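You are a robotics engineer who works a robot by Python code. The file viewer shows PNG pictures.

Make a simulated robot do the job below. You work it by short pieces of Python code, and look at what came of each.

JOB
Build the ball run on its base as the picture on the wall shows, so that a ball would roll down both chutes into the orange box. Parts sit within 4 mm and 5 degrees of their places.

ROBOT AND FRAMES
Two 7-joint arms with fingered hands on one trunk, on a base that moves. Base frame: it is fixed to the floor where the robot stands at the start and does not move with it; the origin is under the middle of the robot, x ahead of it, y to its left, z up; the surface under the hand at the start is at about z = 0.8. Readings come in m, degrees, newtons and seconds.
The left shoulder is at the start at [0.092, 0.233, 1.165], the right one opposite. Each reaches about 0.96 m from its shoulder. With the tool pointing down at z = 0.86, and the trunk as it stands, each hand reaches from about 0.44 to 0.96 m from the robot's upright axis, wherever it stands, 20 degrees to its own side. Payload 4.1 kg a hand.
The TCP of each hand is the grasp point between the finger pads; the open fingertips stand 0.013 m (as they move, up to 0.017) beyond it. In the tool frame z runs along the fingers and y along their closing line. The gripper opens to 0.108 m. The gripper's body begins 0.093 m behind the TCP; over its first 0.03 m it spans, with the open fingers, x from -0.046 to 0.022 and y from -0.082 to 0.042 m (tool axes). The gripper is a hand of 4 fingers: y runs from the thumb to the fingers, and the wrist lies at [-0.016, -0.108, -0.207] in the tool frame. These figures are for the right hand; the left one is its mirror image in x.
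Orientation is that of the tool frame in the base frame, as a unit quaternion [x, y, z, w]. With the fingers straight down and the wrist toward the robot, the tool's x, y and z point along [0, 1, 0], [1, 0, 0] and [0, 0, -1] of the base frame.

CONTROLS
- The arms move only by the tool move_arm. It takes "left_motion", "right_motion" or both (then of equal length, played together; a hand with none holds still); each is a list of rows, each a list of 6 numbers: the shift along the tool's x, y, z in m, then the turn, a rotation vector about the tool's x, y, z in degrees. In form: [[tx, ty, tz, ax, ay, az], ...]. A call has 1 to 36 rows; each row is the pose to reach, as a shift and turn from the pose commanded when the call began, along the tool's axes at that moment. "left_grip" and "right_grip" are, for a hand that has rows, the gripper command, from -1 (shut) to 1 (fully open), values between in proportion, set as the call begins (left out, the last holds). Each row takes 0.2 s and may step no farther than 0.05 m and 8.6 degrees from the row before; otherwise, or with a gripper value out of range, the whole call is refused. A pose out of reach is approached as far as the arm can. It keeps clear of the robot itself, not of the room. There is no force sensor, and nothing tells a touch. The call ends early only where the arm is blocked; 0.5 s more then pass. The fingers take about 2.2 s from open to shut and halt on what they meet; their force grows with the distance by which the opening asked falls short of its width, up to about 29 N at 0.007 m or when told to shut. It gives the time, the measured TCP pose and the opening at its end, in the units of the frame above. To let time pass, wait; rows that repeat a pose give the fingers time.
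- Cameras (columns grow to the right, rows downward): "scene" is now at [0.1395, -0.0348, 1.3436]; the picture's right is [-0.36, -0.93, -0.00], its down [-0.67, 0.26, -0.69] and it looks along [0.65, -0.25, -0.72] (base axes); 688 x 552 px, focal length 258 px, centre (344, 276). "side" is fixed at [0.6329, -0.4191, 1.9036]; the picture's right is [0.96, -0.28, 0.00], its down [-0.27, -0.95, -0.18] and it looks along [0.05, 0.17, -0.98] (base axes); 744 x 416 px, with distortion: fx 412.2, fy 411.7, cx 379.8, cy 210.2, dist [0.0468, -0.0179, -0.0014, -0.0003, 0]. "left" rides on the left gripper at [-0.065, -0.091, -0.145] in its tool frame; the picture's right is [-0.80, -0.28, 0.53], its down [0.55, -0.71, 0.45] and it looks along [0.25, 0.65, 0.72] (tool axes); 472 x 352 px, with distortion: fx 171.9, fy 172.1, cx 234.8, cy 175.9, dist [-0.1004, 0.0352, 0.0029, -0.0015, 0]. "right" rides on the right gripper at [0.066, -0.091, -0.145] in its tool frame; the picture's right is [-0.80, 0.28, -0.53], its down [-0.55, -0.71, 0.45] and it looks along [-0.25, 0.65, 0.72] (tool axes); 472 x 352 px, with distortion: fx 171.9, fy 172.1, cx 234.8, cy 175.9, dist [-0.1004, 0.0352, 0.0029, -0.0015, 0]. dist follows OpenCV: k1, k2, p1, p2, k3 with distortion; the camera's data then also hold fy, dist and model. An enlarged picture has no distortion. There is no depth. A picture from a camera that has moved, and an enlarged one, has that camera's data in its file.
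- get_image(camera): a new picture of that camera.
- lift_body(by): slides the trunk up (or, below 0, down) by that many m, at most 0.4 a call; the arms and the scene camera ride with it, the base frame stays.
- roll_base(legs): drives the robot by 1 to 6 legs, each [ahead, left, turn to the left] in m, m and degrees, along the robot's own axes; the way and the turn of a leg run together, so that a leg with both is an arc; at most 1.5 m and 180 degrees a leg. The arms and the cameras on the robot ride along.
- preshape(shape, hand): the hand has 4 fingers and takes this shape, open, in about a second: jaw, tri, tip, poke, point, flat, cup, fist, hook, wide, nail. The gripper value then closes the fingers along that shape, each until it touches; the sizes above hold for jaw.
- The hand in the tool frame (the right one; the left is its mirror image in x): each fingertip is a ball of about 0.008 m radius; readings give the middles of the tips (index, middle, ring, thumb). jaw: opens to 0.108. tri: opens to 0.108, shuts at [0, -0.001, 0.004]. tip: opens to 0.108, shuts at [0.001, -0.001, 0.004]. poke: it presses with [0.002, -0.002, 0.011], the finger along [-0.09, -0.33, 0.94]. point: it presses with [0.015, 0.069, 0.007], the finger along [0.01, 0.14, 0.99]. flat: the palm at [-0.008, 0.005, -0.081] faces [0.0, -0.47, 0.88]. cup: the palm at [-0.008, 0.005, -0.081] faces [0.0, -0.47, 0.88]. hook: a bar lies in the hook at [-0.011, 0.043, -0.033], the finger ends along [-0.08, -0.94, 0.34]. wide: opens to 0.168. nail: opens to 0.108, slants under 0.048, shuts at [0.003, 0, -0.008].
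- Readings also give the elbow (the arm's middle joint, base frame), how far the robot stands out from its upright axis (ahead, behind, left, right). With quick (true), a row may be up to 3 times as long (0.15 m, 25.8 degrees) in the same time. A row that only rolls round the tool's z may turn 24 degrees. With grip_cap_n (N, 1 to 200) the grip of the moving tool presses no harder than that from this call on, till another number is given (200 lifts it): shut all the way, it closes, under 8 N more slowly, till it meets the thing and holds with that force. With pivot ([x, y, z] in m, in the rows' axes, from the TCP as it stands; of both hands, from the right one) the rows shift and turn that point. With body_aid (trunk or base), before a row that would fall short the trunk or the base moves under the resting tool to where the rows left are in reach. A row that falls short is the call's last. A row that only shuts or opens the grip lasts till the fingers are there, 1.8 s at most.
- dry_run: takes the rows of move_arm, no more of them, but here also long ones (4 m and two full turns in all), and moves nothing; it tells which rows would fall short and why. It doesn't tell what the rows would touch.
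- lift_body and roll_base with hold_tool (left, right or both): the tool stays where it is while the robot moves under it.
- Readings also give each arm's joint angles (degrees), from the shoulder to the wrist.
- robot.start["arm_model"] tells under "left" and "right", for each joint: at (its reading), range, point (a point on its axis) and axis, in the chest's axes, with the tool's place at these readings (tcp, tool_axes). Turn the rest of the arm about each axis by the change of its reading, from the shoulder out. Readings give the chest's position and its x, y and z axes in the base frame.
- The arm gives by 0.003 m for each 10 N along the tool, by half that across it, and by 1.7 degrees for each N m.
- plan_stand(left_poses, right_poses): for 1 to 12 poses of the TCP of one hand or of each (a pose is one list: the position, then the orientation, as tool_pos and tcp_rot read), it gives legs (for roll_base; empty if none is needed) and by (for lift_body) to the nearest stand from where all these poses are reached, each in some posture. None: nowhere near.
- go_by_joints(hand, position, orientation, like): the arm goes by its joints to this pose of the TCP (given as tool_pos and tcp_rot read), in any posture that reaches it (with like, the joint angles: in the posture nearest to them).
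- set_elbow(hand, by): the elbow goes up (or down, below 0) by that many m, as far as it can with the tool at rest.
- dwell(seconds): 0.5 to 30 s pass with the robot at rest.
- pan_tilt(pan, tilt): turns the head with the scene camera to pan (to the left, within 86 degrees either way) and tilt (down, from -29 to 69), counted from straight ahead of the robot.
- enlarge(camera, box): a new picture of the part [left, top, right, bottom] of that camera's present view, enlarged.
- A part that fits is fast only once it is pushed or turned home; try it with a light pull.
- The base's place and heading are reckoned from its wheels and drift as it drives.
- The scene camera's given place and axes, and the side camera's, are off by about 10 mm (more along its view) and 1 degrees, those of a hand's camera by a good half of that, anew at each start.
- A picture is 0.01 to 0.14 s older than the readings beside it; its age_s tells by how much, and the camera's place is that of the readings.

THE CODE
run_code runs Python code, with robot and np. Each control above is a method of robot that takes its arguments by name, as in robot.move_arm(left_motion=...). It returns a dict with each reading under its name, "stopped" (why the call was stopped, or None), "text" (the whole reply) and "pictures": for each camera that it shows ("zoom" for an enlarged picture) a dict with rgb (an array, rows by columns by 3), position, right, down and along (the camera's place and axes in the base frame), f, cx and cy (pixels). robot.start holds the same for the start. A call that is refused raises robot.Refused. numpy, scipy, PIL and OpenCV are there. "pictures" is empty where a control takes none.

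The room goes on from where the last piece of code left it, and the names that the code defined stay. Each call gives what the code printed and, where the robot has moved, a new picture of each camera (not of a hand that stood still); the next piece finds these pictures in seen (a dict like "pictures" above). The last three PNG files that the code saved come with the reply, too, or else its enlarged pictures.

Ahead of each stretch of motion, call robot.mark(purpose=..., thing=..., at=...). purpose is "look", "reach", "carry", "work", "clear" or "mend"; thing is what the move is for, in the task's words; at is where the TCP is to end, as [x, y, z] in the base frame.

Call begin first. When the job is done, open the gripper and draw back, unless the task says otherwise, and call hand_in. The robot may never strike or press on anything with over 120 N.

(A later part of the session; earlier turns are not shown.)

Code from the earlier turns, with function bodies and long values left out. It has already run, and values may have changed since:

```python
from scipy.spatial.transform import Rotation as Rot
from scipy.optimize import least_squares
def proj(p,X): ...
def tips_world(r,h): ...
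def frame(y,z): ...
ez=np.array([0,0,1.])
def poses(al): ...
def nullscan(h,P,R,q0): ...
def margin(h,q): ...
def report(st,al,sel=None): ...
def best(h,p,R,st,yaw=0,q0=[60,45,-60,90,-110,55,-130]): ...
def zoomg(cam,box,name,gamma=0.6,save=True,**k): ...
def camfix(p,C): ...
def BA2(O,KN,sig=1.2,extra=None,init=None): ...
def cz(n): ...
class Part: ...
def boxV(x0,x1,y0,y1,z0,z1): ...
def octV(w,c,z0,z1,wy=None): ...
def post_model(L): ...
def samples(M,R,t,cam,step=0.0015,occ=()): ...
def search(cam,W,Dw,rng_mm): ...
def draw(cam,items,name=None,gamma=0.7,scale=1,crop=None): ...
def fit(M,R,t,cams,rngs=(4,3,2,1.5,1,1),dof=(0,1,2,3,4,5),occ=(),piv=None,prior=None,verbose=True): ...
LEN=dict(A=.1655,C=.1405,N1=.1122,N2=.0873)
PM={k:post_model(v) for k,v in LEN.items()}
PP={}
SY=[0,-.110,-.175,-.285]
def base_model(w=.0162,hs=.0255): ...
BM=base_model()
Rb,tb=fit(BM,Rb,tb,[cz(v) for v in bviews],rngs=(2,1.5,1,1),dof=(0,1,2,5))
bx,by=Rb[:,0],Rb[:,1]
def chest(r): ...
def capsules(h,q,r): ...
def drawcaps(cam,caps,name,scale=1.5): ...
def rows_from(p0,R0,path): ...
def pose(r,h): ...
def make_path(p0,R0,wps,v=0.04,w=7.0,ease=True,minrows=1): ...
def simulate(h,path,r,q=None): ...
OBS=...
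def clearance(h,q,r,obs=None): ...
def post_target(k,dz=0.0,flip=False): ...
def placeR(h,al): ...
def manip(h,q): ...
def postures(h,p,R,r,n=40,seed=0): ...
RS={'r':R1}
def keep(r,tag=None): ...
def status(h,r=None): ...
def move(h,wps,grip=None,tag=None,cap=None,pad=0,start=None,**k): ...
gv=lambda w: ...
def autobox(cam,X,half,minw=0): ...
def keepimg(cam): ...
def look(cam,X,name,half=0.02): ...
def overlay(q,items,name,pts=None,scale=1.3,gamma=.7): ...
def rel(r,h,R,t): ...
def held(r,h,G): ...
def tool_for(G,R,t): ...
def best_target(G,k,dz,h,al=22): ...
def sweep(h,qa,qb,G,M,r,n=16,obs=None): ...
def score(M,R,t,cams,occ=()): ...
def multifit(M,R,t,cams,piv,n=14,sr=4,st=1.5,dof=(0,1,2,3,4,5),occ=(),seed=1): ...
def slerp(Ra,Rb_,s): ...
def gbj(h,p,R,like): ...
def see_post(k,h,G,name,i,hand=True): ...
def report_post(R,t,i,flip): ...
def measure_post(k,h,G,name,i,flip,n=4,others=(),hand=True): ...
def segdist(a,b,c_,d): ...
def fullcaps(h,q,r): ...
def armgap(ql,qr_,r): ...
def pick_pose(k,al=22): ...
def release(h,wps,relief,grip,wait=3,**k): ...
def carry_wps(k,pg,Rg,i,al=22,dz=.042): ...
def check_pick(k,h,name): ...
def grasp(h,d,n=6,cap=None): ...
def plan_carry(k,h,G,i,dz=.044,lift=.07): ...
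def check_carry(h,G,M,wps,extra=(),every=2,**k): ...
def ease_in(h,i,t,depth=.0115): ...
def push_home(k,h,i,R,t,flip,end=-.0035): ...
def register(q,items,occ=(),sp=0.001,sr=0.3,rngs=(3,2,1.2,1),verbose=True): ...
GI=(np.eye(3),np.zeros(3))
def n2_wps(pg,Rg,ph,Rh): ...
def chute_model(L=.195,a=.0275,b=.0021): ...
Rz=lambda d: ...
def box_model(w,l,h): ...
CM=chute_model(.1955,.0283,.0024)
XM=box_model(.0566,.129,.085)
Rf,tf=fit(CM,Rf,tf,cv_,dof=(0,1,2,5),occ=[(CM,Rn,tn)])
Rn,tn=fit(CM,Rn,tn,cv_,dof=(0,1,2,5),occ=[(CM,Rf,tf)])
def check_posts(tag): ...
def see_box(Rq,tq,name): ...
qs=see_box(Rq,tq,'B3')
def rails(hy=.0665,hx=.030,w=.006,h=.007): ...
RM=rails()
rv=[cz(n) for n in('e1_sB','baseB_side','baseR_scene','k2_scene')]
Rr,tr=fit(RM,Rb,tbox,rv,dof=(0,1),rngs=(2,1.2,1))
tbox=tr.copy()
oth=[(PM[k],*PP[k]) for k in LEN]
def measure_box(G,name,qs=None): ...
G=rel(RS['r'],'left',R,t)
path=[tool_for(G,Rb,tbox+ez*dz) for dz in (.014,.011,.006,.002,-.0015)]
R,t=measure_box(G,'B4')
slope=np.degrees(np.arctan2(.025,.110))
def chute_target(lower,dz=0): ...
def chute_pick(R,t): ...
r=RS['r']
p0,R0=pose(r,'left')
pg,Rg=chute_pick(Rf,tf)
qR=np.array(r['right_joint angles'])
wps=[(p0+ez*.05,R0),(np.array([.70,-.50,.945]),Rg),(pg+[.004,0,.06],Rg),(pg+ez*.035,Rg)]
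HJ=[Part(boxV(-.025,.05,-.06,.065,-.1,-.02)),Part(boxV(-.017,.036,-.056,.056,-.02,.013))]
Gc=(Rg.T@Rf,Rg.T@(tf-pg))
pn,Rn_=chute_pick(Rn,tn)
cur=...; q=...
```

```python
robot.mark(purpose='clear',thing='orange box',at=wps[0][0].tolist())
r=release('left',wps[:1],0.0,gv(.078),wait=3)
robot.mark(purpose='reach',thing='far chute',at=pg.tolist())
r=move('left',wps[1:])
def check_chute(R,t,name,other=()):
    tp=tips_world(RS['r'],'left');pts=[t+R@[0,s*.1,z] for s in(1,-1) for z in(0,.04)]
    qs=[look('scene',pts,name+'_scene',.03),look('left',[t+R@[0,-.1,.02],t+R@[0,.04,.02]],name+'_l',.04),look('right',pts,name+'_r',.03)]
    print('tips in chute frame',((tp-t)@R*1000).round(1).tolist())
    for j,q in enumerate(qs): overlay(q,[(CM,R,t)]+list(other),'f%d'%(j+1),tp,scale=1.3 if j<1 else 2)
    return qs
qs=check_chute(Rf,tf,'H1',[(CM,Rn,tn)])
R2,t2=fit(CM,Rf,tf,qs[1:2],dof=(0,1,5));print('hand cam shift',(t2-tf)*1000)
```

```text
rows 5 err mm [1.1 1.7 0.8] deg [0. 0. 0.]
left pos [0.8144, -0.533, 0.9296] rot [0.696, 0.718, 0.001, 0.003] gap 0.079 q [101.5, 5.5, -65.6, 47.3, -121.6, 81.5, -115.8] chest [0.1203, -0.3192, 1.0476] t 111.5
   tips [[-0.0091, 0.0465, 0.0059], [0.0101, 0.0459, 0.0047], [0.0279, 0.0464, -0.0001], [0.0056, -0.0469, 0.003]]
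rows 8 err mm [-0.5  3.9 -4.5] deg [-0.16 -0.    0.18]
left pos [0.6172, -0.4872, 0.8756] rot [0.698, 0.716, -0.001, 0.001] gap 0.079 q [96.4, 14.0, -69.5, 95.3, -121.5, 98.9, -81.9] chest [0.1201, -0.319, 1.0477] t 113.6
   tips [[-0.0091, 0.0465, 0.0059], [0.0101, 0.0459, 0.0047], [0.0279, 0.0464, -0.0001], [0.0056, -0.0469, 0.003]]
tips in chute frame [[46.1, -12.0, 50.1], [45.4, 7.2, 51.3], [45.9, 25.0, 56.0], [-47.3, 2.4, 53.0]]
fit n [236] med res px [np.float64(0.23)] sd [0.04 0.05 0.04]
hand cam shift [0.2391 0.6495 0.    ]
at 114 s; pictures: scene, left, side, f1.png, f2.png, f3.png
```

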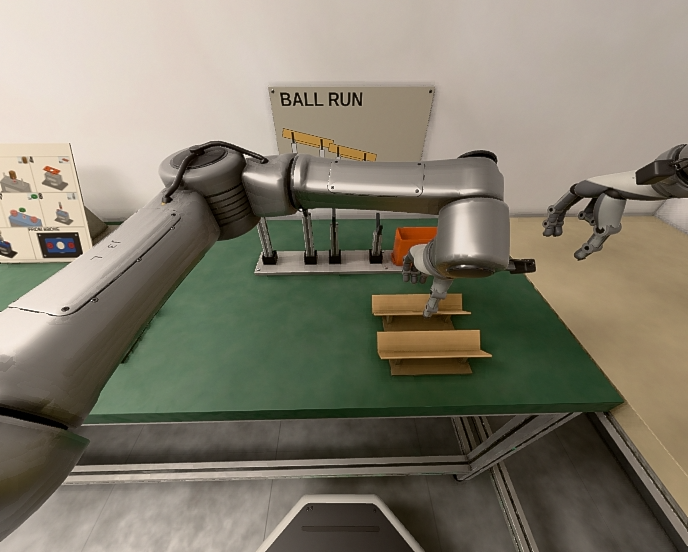

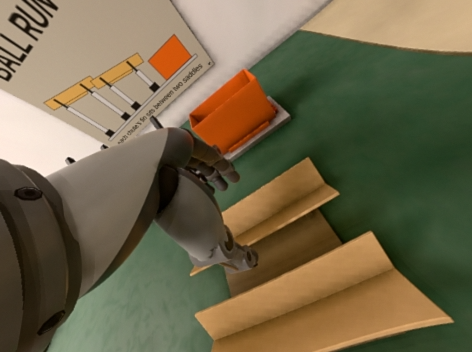

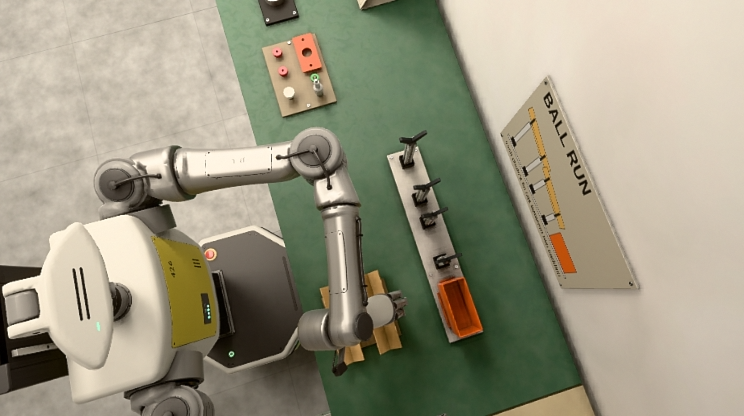

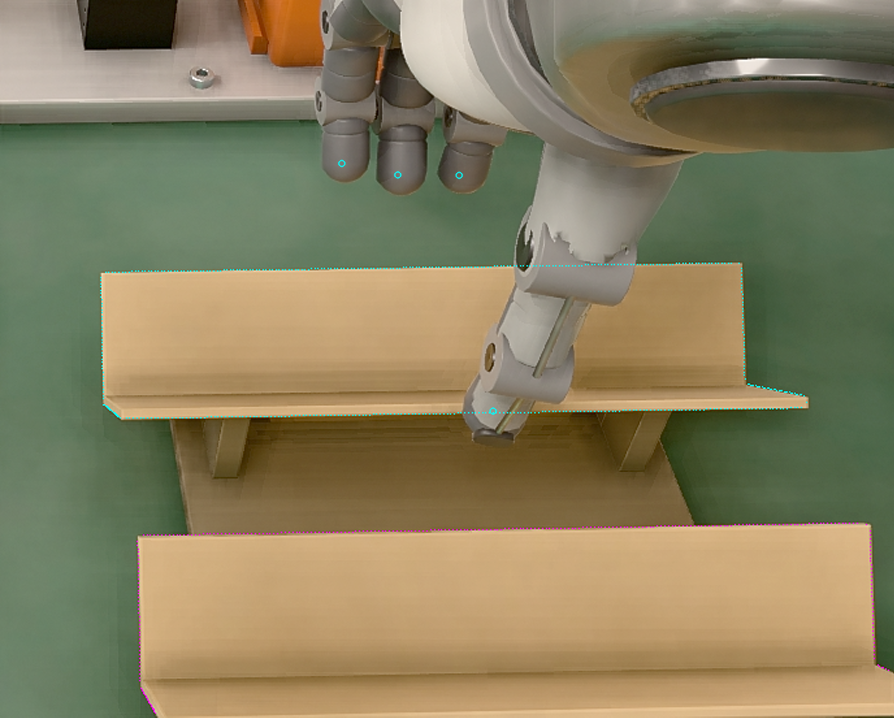

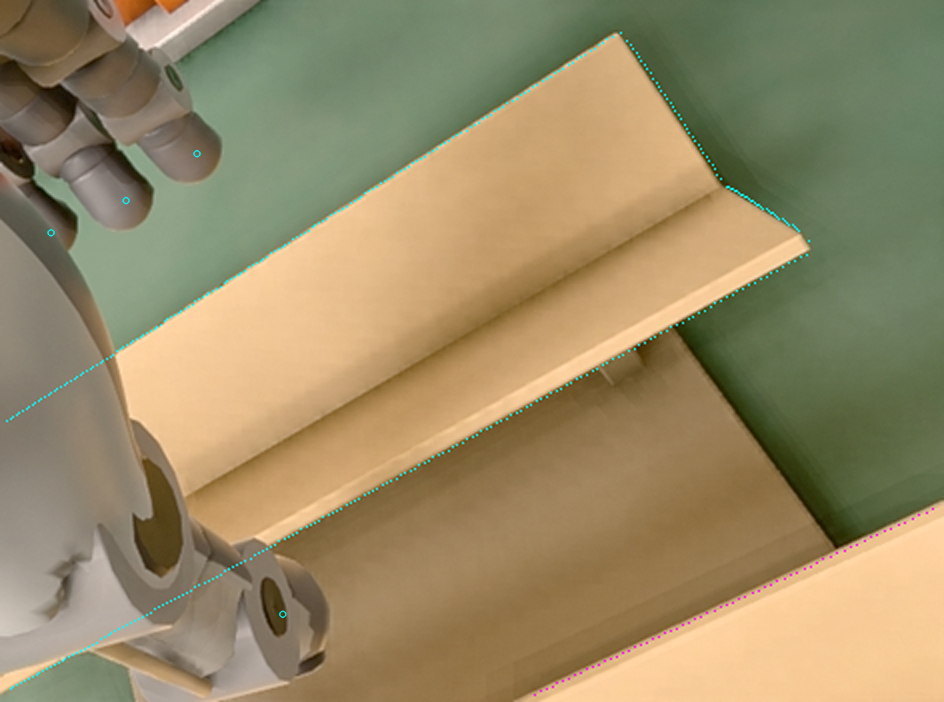

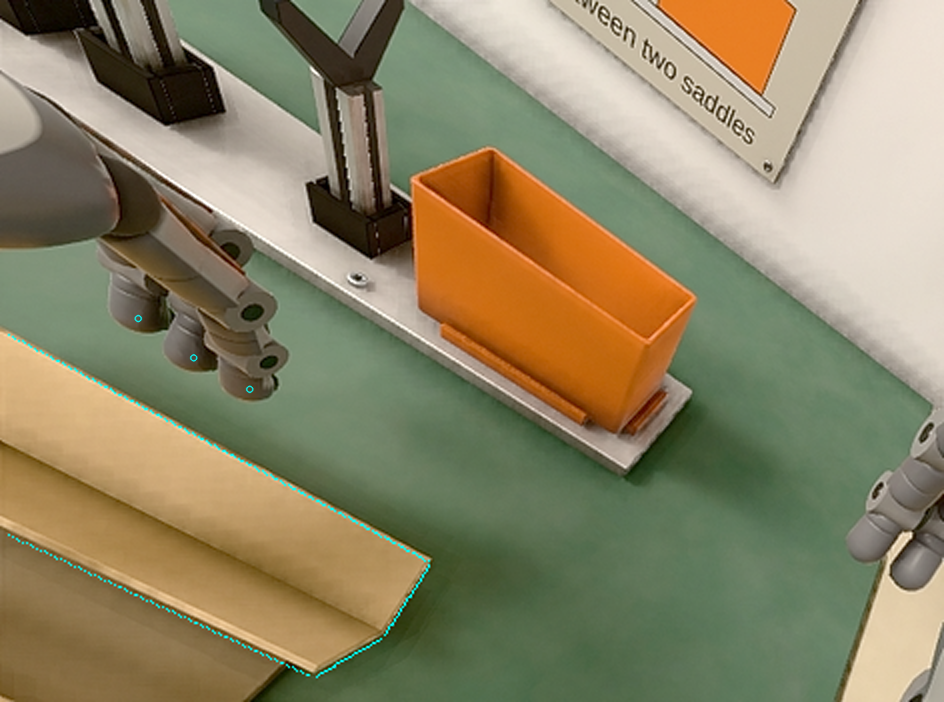

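```python
r=move('left',[(pg+[.0005,0,0],Rg)],v=.02)
r=grasp('left',[0,0,0],n=1,cap=10)
qs=check_chute(Rf,tf,'H2',[(CM,Rn,tn)])
R,t=fit(CM,Rf,tf,qs,rngs=(4,3,2,1.2),occ=[(CM,Rn,tn)]);print((t-tf)*1000,Rot.from_matrix(R@Rf.T).as_rotvec(degrees=True))
```

```text
rows 2 err mm [ 0.9 -0.4  3.2] deg [ 0.    0.   -0.46]
left pos [0.6191, -0.4915, 0.8483] rot [0.702, 0.712, 0.0, 0.0] gap 0.079 q [94.2, 12.7, -71.6, 94.8, -124.1, 97.1, -81.4] chest [0.1211, -0.3193, 1.0491] t 114.4
   tips [[-0.0091, 0.0465, 0.0059], [0.0101, 0.0459, 0.0047], [0.0279, 0.0464, -0.0001], [0.0056, -0.0469, 0.003]]
left pos [0.6189, -0.4919, 0.8483] rot [0.702, 0.712, 0.0, 0.0] gap 0.0524 q [94.2, 12.7, -71.6, 94.7, -124.0, 97.2, -81.4] chest [0.1211, -0.3193, 1.0487] t 116.1
   tips [[-0.0086, 0.0307, 0.004], [0.0105, 0.0334, 0.0042], [0.0268, 0.0334, 0.0004], [0.0045, -0.0375, 0.0034]]
tips in chute frame [[31.8, -16.7, 24.7], [34.7, 2.4, 24.5], [34.8, 18.7, 28.3], [-36.3, -3.0, 25.3]]
fit n [304, 222, 223] med res px [np.float64(0.31), np.float64(1.22), np.float64(0.85)] sd [0.11 0.05 0.13 0.09 0.08 0.07]
[ 1.8286  0.1832 -0.8939] [ 0.0977 -2.474   0.157 ]
at 116 s; pictures: scene, left, side, f1.png, f2.png, f3.png
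```

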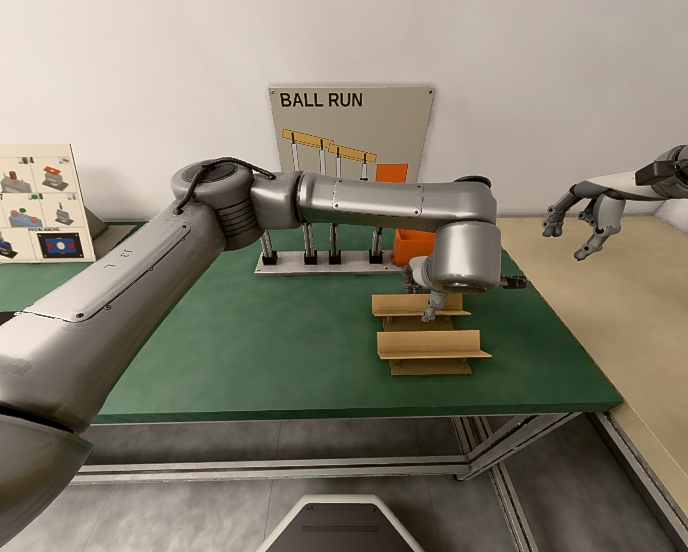

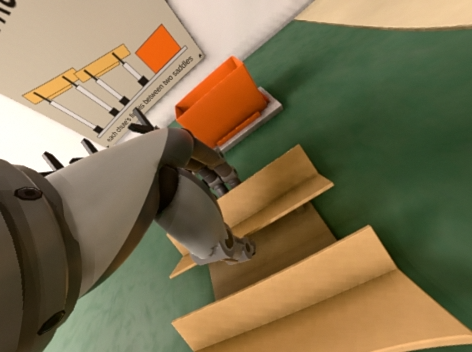

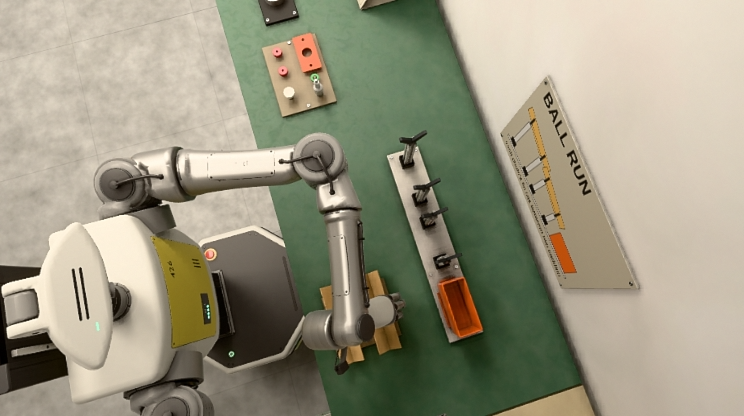

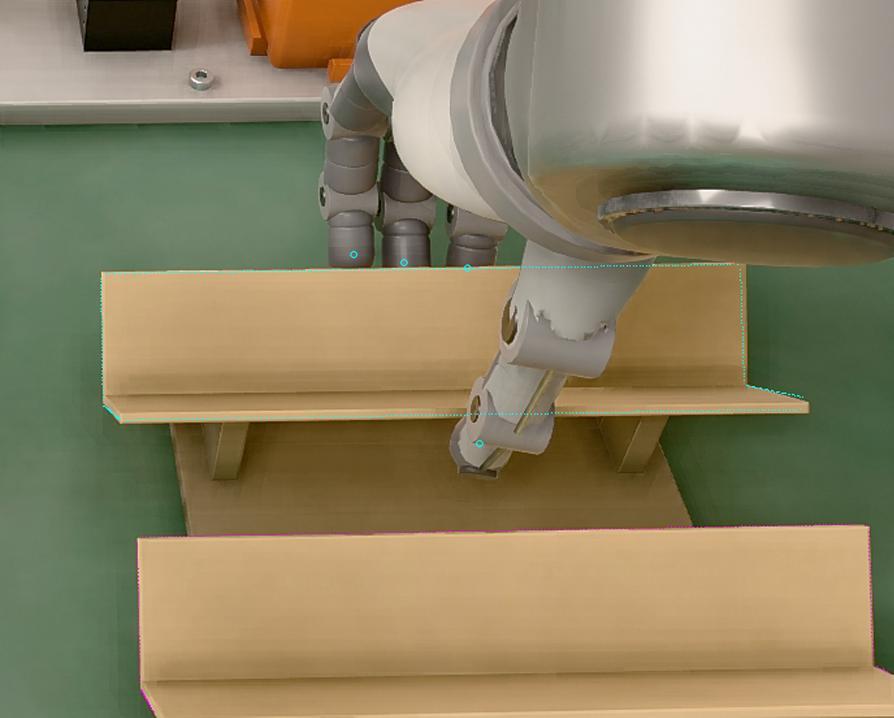

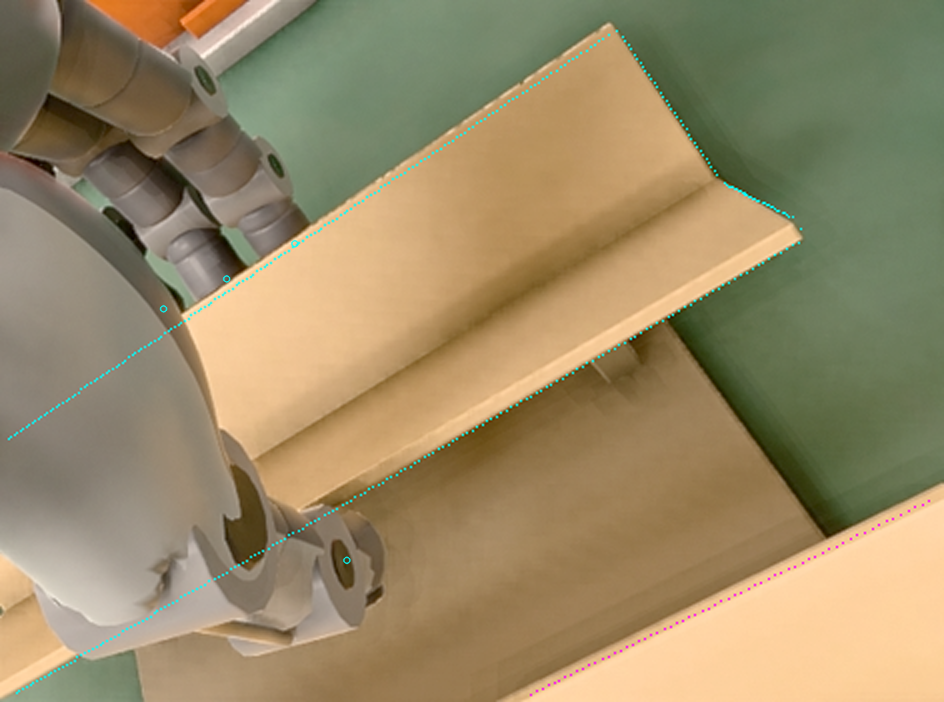

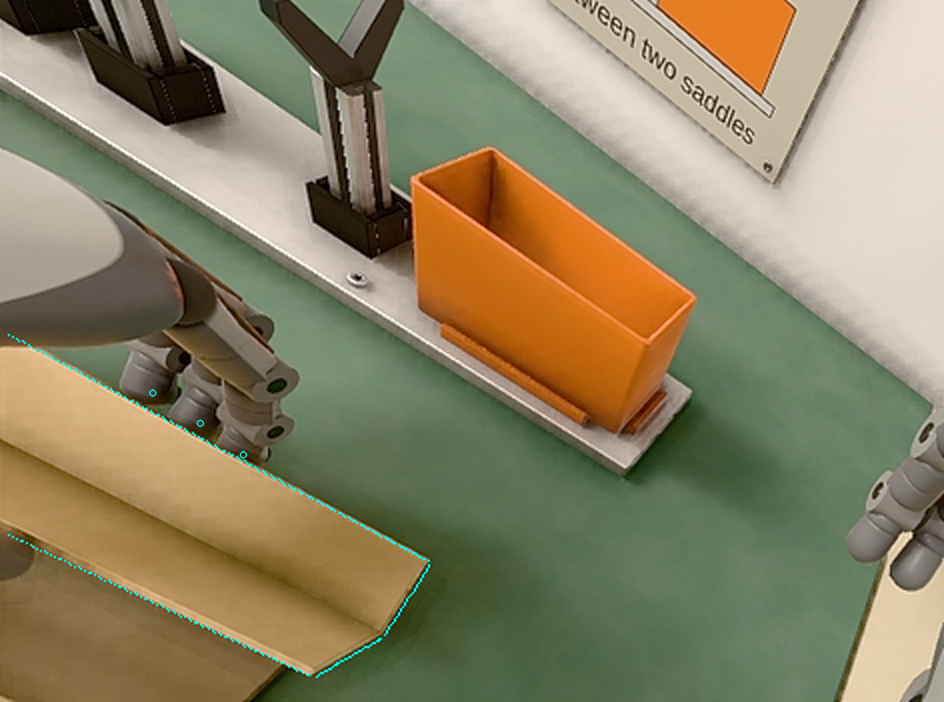

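```python
G=rel(RS['r'],'left',R,t);p0,R0=pose(RS['r'],'left')
ph,Rh=tool_for(G,*chute_target(True))
robot.mark(purpose='carry',thing='far chute to the two low saddles',at=ph.tolist())
r=move('left',[(p0+ez*.035,R0),(p0+[.02,.025,.095],slerp(R0,Rh,.3))],v=.03)
def see_chute(Rq,tq,name,extra=()):
    pts=[tq+Rq@[0,s*.1,z] for s in(1,-1) for z in(0,.04)]+list(extra)
    return [look('scene',pts,name+'_scene',.025),look('side',pts,name+'_side',.04),look('left',[tq+Rq@[0,-.1,.02],tq+Rq@[0,.1,.02]]+list(extra),name+'_l',.035),look('right',pts,name+'_r',.03)]
Rq,tq=held(r,'left',G);qs=see_chute(Rq,tq,'H3')
R,t=multifit(CM,Rq,tq,qs,[0,0,.028],n=6,sr=3);print((t-tq)*1000,Rot.from_matrix(R@Rq.T).as_rotvec(degrees=True))
tp=tips_world(r,'left');print('tips in chute frame',((tp-t)@R*1000).round(1).tolist())
for j,q in enumerate([qs[0],qs[1],qs[2]]): overlay(q,[(CM,R,t)],'f%d'%(j+1),tp,scale=1.3 if j<2 else 2)
```

```text
rows 5 err mm [-1.6 -0.8 -1.7] deg [-0.01 -0.24 -0.07]
left pos [0.6373, -0.4677, 0.9416] rot [0.702, 0.712, 0.02, -0.027] gap 0.0415 q [103.0, 18.1, -68.2, 91.3, -113.8, 99.6, -89.8] chest [0.1211, -0.3192, 1.0488] t 117.6
   tips [[-0.0095, 0.0258, 0.0046], [0.0106, 0.0264, 0.0038], [0.0271, 0.0281, 0.0003], [0.0029, -0.0301, 0.003]]
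scores [0.42, 0.32, 0.28, 0.27, 0.23, 0.23]
fit n [258, 270, 177, 133] med res px [np.float64(1.2), np.float64(0.5), np.float64(0.61), np.float64(0.73)] sd [0.07 0.05 0.07 0.05 0.13 0.04]
[ 8.1978 -1.8828  8.6078] [  1.1011 -11.0244  -2.6047]
tips in chute frame [[20.8, -15.4, 11.9], [21.1, 4.7, 12.3], [23.2, 21.3, 15.1], [-33.4, -4.1, 26.5]]
at 118 s; pictures: scene, left, side, f1.png, f2.png, f3.png
```

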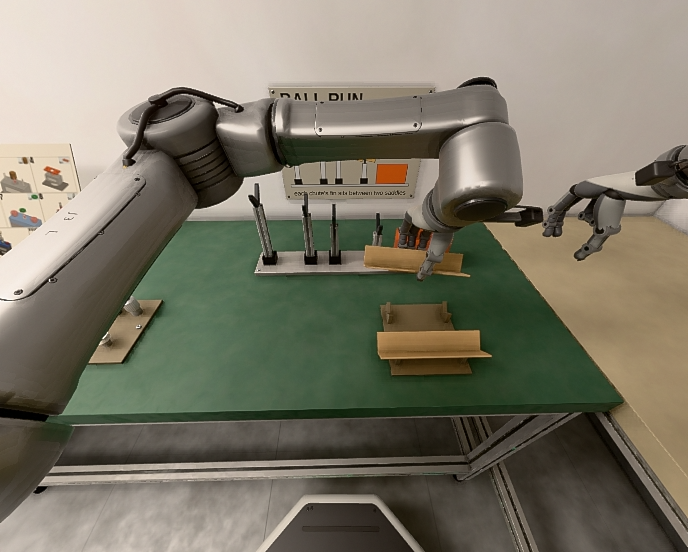

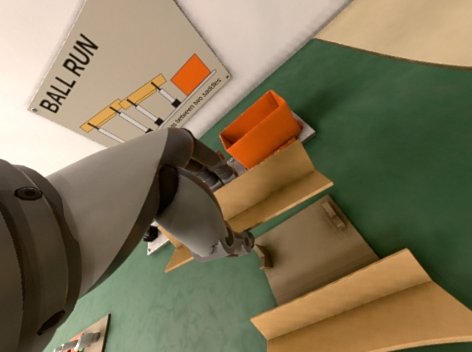

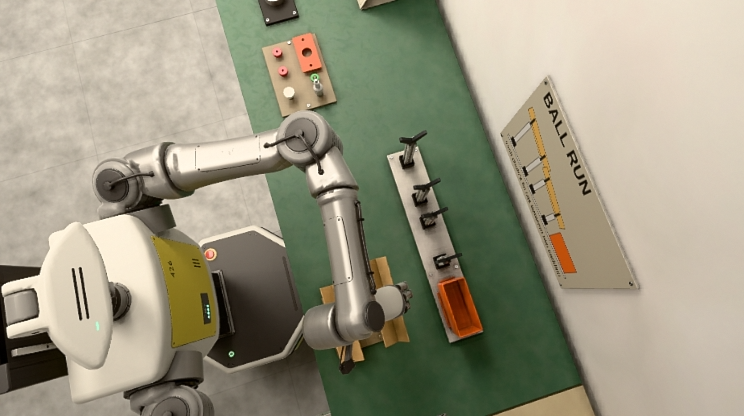

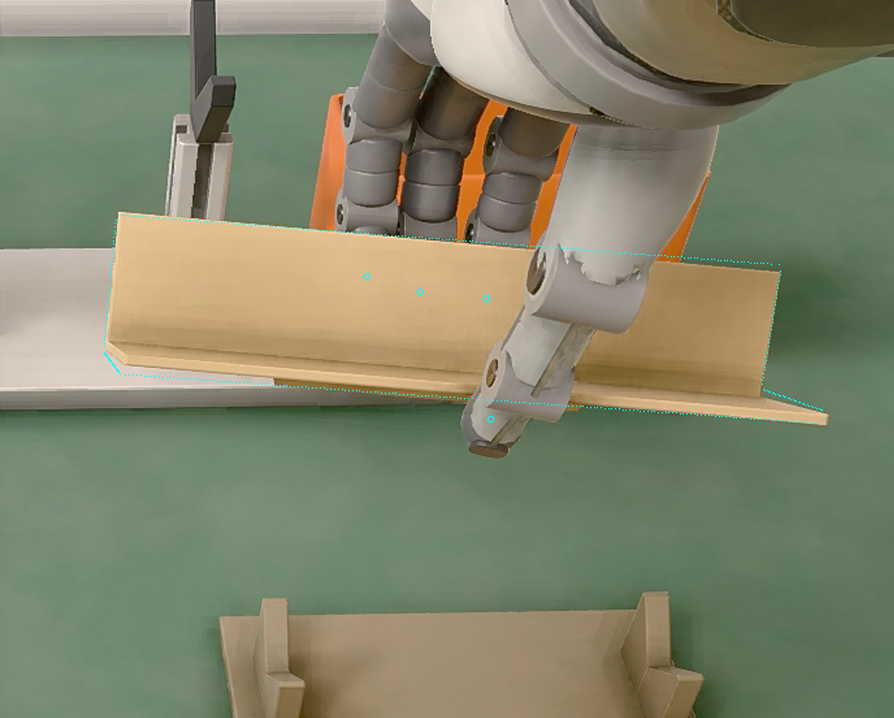

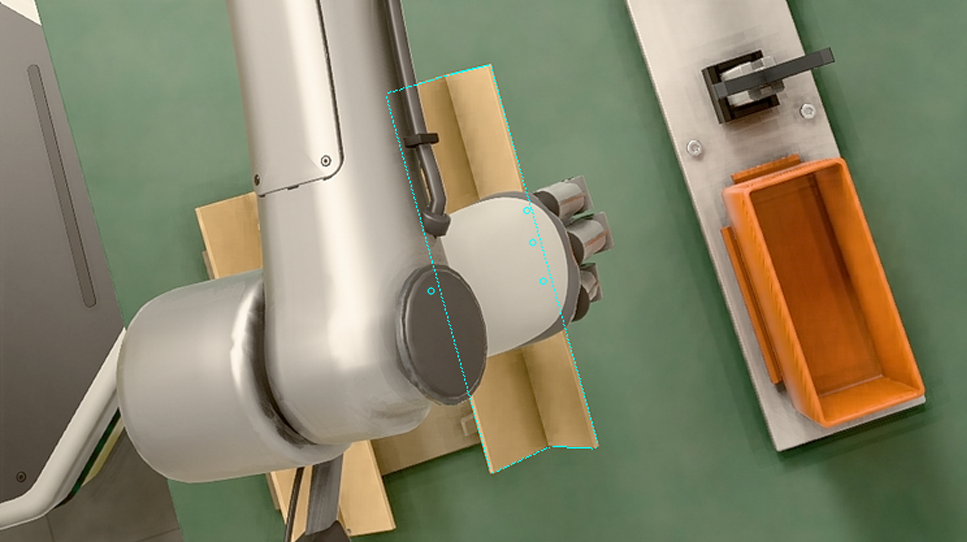

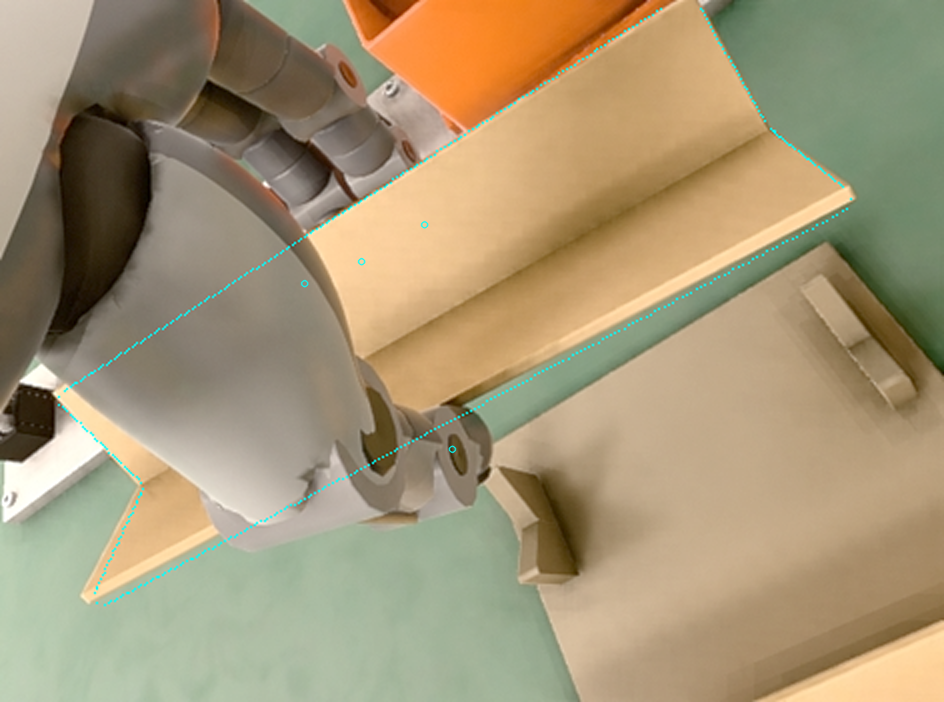

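```python
import inspect
print(status('left'))
```

```text
left pos [0.6373, -0.4677, 0.9416] rot [0.702, 0.712, 0.02, -0.027] gap 0.0415 q [103.0, 18.1, -68.2, 91.3, -113.8, 99.6, -89.8] chest [0.1211, -0.3192, 1.0488] t 117.6
   tips [[-0.0095, 0.0258, 0.0046], [0.0106, 0.0264, 0.0038], [0.0271, 0.0281, 0.0003], [0.0029, -0.0301, 0.003]]
None
at 118 s; pictures: none, as the robot has not moved
```

```python
print(R,t)
print(Rot.from_matrix(R).as_euler('xyz',degrees=True))
qs=see_chute(R,t,'H4')
tp=tips_world(RS['r'],'left')
for j,q in enumerate(qs[:3]): overlay(q,[(CM,R,t)],'f%d'%(j+1),tp,scale=1.3 if j<2 else 2)
for p in CM: print(p.V.round(4).tolist())
```

```text
[[ 0.9741  0.0061 -0.2262]
 [-0.0251  0.9964 -0.0811]
 [ 0.2248  0.0847  0.9707]] [ 0.6457 -0.4597  0.9212]
[  4.9859 -12.9936  -1.4772]
[[0.0, -0.0978, 0.0], [0.0, 0.0978, 0.0], [0.0283, -0.0978, 0.0283], [0.0283, 0.0978, 0.0283], [0.0259, -0.0978, 0.0307], [0.0259, 0.0978, 0.0307], [0.0, -0.0978, 0.0048], [0.0, 0.0978, 0.0048]]
[[0.0, -0.0978, 0.0], [0.0, 0.0978, 0.0], [-0.0283, -0.0978, 0.0283], [-0.0283, 0.0978, 0.0283], [-0.0259, -0.0978, 0.0307], [-0.0259, 0.0978, 0.0307], [0.0, -0.0978, 0.0048], [0.0, 0.0978, 0.0048]]
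[[-0.002, -0.0495, 0.002], [-0.002, 0.0495, 0.002], [-0.002, -0.0495, 0.0], [-0.002, 0.0495, 0.0], [-0.002, -0.046, -0.008], [-0.002, 0.046, -0.008], [0.002, -0.0495, 0.002], [0.002, 0.0495, 0.002], [0.002, -0.0495, 0.0], [0.002, 0.0495, 0.0], [0.002, -0.046, -0.008], [0.002, 0.046, -0.008]]
at 118 s; pictures: f1.png, f2.png, f3.png
```

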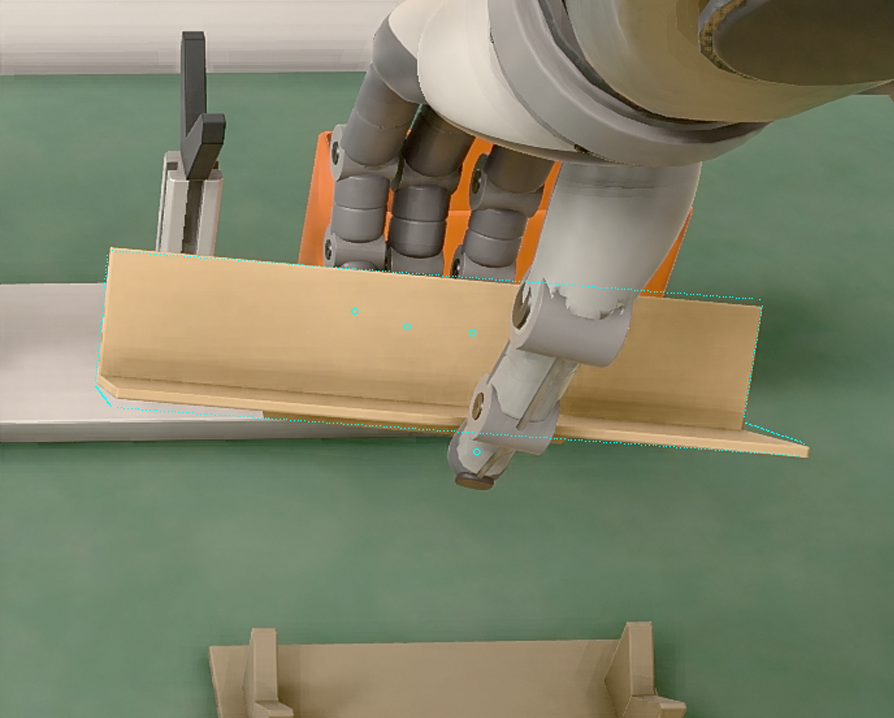

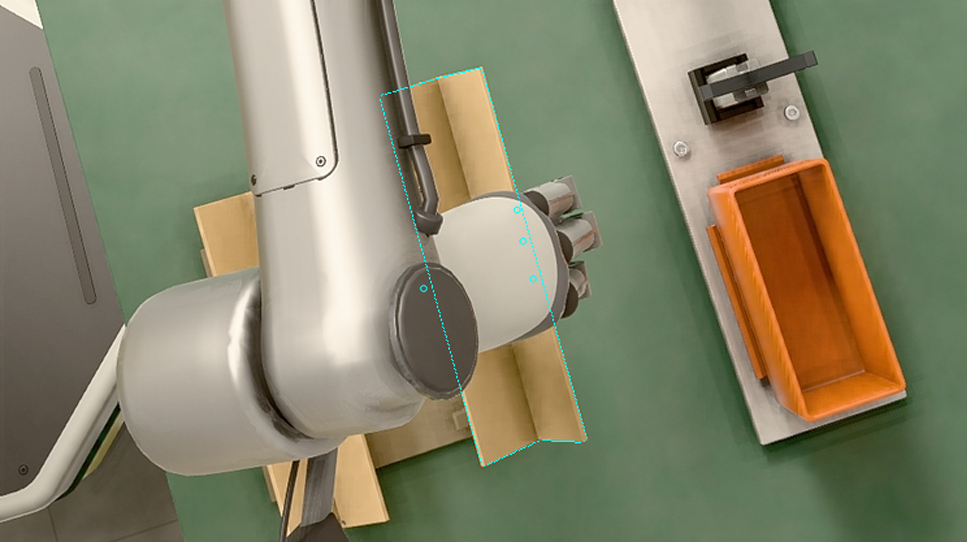

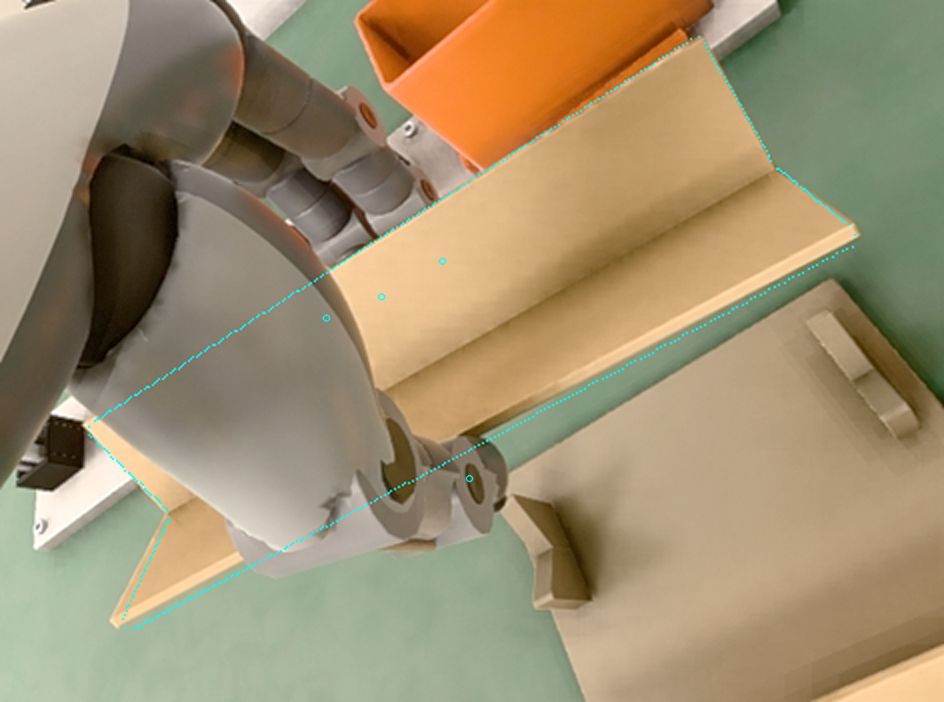

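```python
best=[]
for roll in (-12,-6,0,6):
    dR=Rot.from_rotvec(R[:,1]*np.radians(roll)).as_matrix();c0=t+R@[.0283,0,.0283]
    R2,t2=multifit(CM,dR@R,dR@(t-c0)+c0,qs[:3],[0,0,.02],n=12,sr=3,st=2.5,seed=roll+20)
    s=score(CM,R2,t2,qs[:3]);best.append((s,R2,t2));print(roll,round(s,3),t2.round(4),Rot.from_matrix(R2).as_euler('yxz',degrees=True).round(1))
best.sort(key=lambda x:-x[0]);_,R2,t2=best[0]
for j,q in enumerate(qs[:3]): overlay(q,[(CM,R2,t2)],'f%d'%(j+1),tp,scale=1.3 if j<2 else 2)
```

```text
scores [0.51, 0.51, 0.5, 0.5, 0.4, 0.4]
fit n [311, 272, 243] med res px [np.float64(0.18), np.float64(0.5), np.float64(0.96)] sd [0.06 0.05 0.05 0.04 0.07 0.04]
-12 0.511 [ 0.6445 -0.4596  0.9213] [-10.4   5.9  -0.5]
scores [0.51, 0.51, 0.51, 0.51, 0.51, 0.51]
fit n [311, 272, 243] med res px [np.float64(0.19), np.float64(0.5), np.float64(0.95)] sd [0.06 0.05 0.05 0.04 0.07 0.04]
-6 0.51 [ 0.6445 -0.4596  0.9213] [-10.4   5.9  -0.5]
scores [0.51, 0.51, 0.51, 0.51, 0.51, 0.51]
fit n [311, 271, 243] med res px [np.float64(0.32), np.float64(0.5), np.float64(0.95)] sd [0.06 0.05 0.05 0.04 0.07 0.04]
0 0.51 [ 0.6445 -0.4596  0.9213] [-10.4   5.9  -0.5]
scores [0.53, 0.53, 0.53, 0.51, 0.51, 0.51]
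fit n [294, 269, 257] med res px [np.float64(0.19), np.float64(0.51), np.float64(0.56)] sd [0.06 0.05 0.06 0.04 0.06 0.03]
6 0.529 [ 0.642  -0.4594  0.923 ] [-5.7  6.  -0.3]
at 118 s; pictures: f1.png, f2.png, f3.png
```

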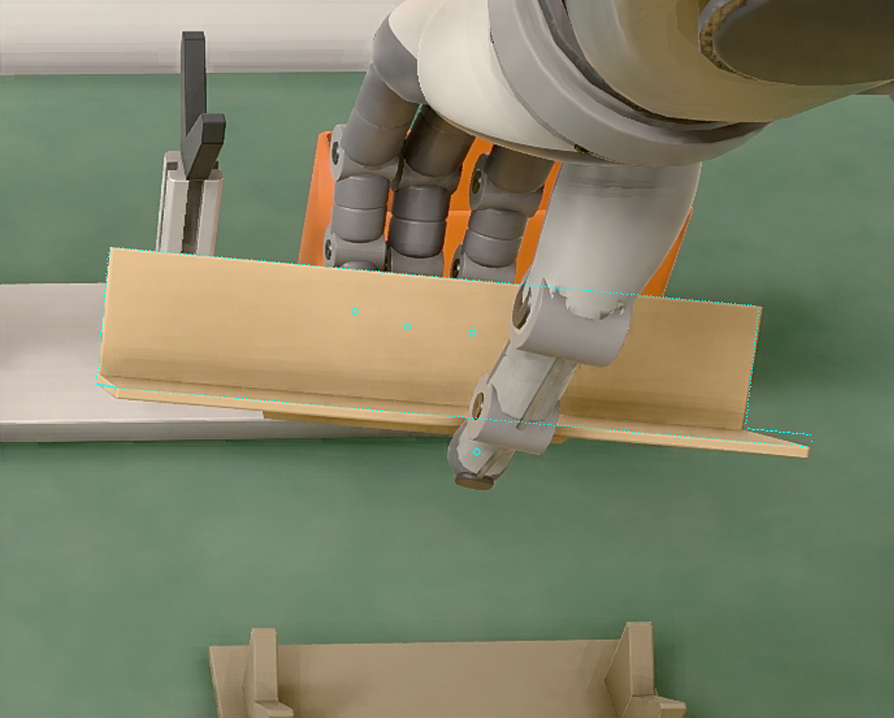

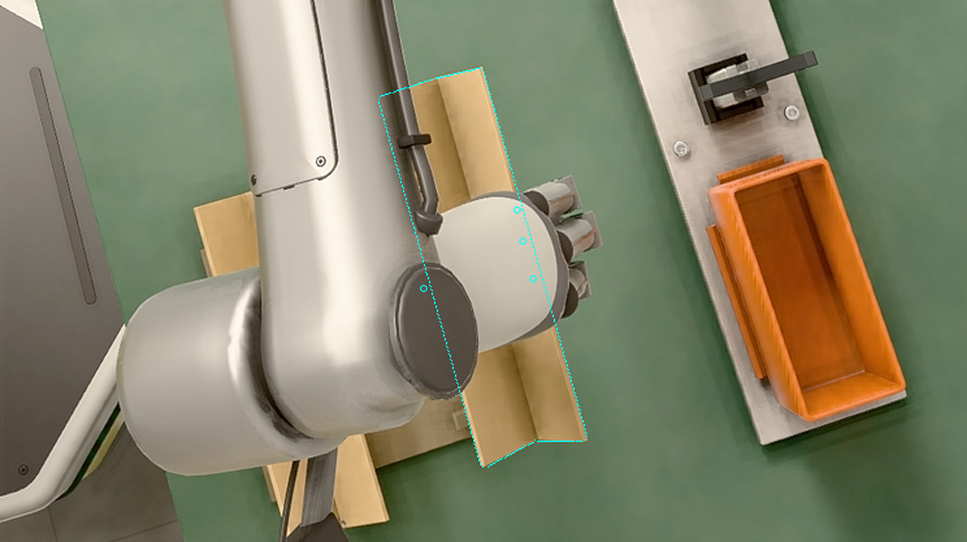

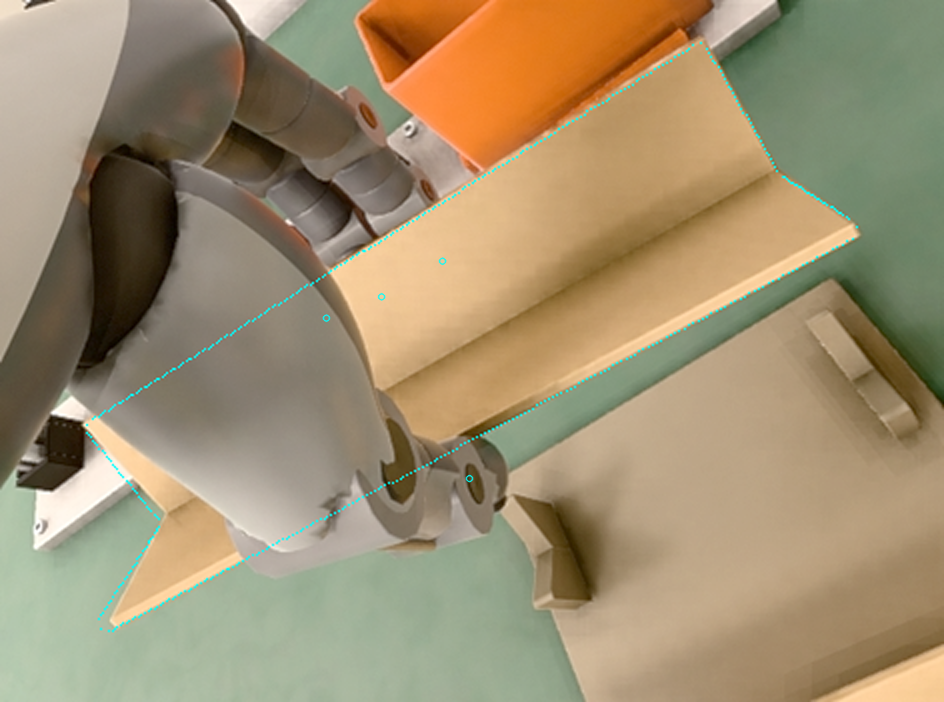

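```python
L2=.09775
P_={'fL':[.0259,L2,.0307],'fR':[.0259,-L2,.0307],'aL':[0,L2,.0048],'aR':[0,-L2,.0048],'niL':[-.0259,L2,.0307],'niR':[-.0259,-L2,.0307],'noL':[-.0283,L2,.0283],'noR':[-.0283,-L2,.0283]}
from PIL import Image
for cam,nm in (('scene','f1'),('left','f2')):
    q=qs[0] if cam=='scene' else qs[2]
    print(q['rgb'].shape,q['f'])
qa=look('scene',[t2+R2@[0,L2,.02]],'cL',.035);qb=look('scene',[t2+R2@[0,-L2,.02]],'cR',.035)
overlay(qa,[(CM,R2,t2)],'f1',scale=1.3);overlay(qb,[(CM,R2,t2)],'f2',scale=1.3)
```

```text
(552, 688, 3) 1322.0
(351, 472, 3) 368.4
at 118 s; pictures: f1.png, f2.png
```

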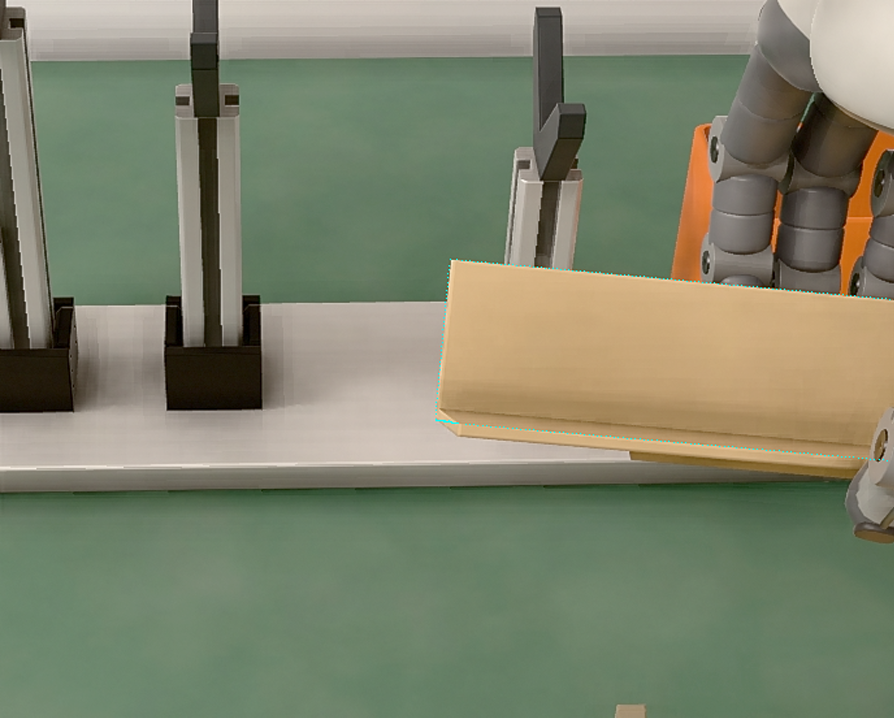

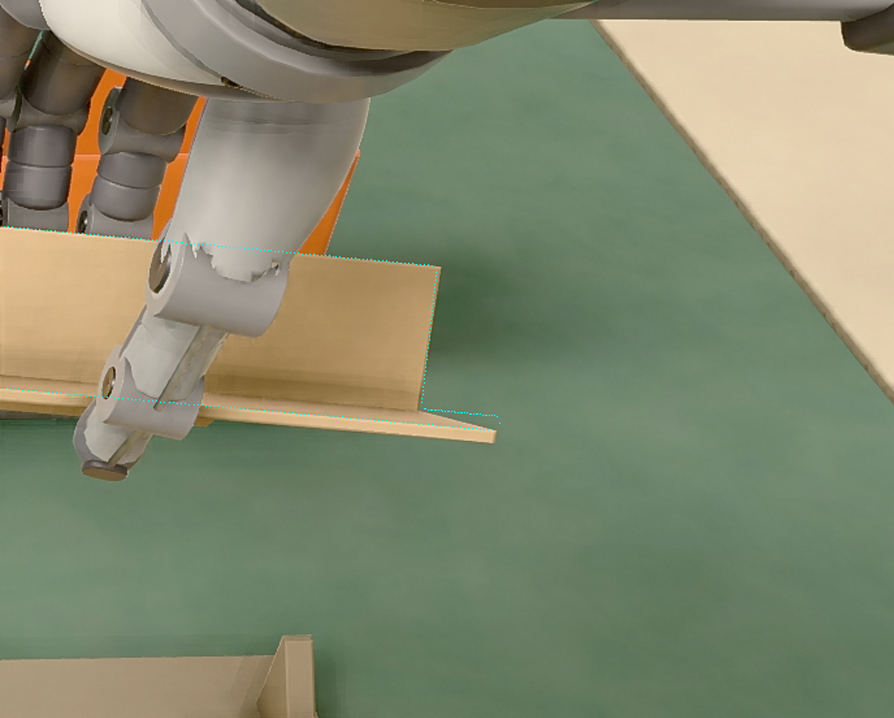

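```python
P_.update({'foL':[.0283,L2,.0283],'foR':[.0283,-L2,.0283]})
obs_=[(qs[0],1.3,{'fL':(111,249),'fR':(762,308),'aL':(103.5,374),'aR':(744,429),'niL':(117,389),'noL':(118,398),'niR':(808,447),'noR':(807,457)}),
(qs[1],1.3,{'foL':(483,68),'foR':(587,440),'noL':(381,95),'noR':(481,466),'aL':(437,78),'aR':(537,440)}),
(qs[2],2,{'fR':(703,41),'aR':(777,171),'niR':(857,226),'noR':(859,235),'aL':(165,512),'niL':(110,620),'noL':(117,628)})]
def pnp(obs,R0,t0):
    def ps(x): return Rot.from_rotvec(x[3:]).as_matrix()@R0,t0+x[:3]
    def f(x):
        Rr,tt=ps(x);return np.concatenate([(proj(q,np.array([P_[k] for k in d])@Rr.T+tt)-((np.array(list(d.values()))+.5)/s-.5)).ravel() for q,s,d in obs])
    s=least_squares(f,np.zeros(6));Rr,tt=ps(s.x);print('t',tt.round(4),'centre',(tt+Rr@[0,0,.02]).round(4),'roll,pitch,yaw',Rot.from_matrix(Rr).as_euler('yxz',degrees=True).round(1),'rms',np.sqrt((s.fun**2).mean()).round(2));return Rr,tt
for o in obs_: pnp([o],R2,t2)
R3,t3=pnp(obs_,R2,t2)
for j,q in enumerate(qs[:3]):
    q2=register(q,[(BM,Rb,tb),(XM,Rb,tbox)]+oth,occ=[(CM,R3,t3)],sp=.0002 if j<2 else .001,sr=.03 if j<2 else .2)
    overlay(q,[(CM,R3,t3),(BM,Rb,tb),(XM,Rb,tbox)]+oth,'f%d'%(j+1),tp,scale=1.3 if j<2 else 2)
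```

```text
t [ 0.6452 -0.4606  0.92  ] centre [ 0.6416 -0.4625  0.9396] roll,pitch,yaw [-10.3   5.7  -0.6] rms 0.94
t [ 0.6442 -0.4597  0.9216] centre [ 0.641  -0.4616  0.9412] roll,pitch,yaw [-9.4  5.7 -0.6] rms 0.47
t [ 0.6452 -0.4598  0.9212] centre [ 0.6416 -0.462   0.9408] roll,pitch,yaw [-10.3   6.4  -0.1] rms 0.84
t [ 0.6445 -0.46    0.9209] centre [ 0.641  -0.462   0.9405] roll,pitch,yaw [-10.    5.9  -0.4] rms 1.19
reg scene [-0.1  0.3 -0.1] [-0.07 -0.    0.02] n 429 med 0.39
reg side [-0.   0.1 -0.1] [-0.02 -0.02  0.01] n 847 med 0.5
reg left [ 0.6 -0.6 -1.1] [-0.06 -0.05 -0.13] n 709 med 0.53
at 118 s; pictures: f1.png, f2.png, f3.png
```

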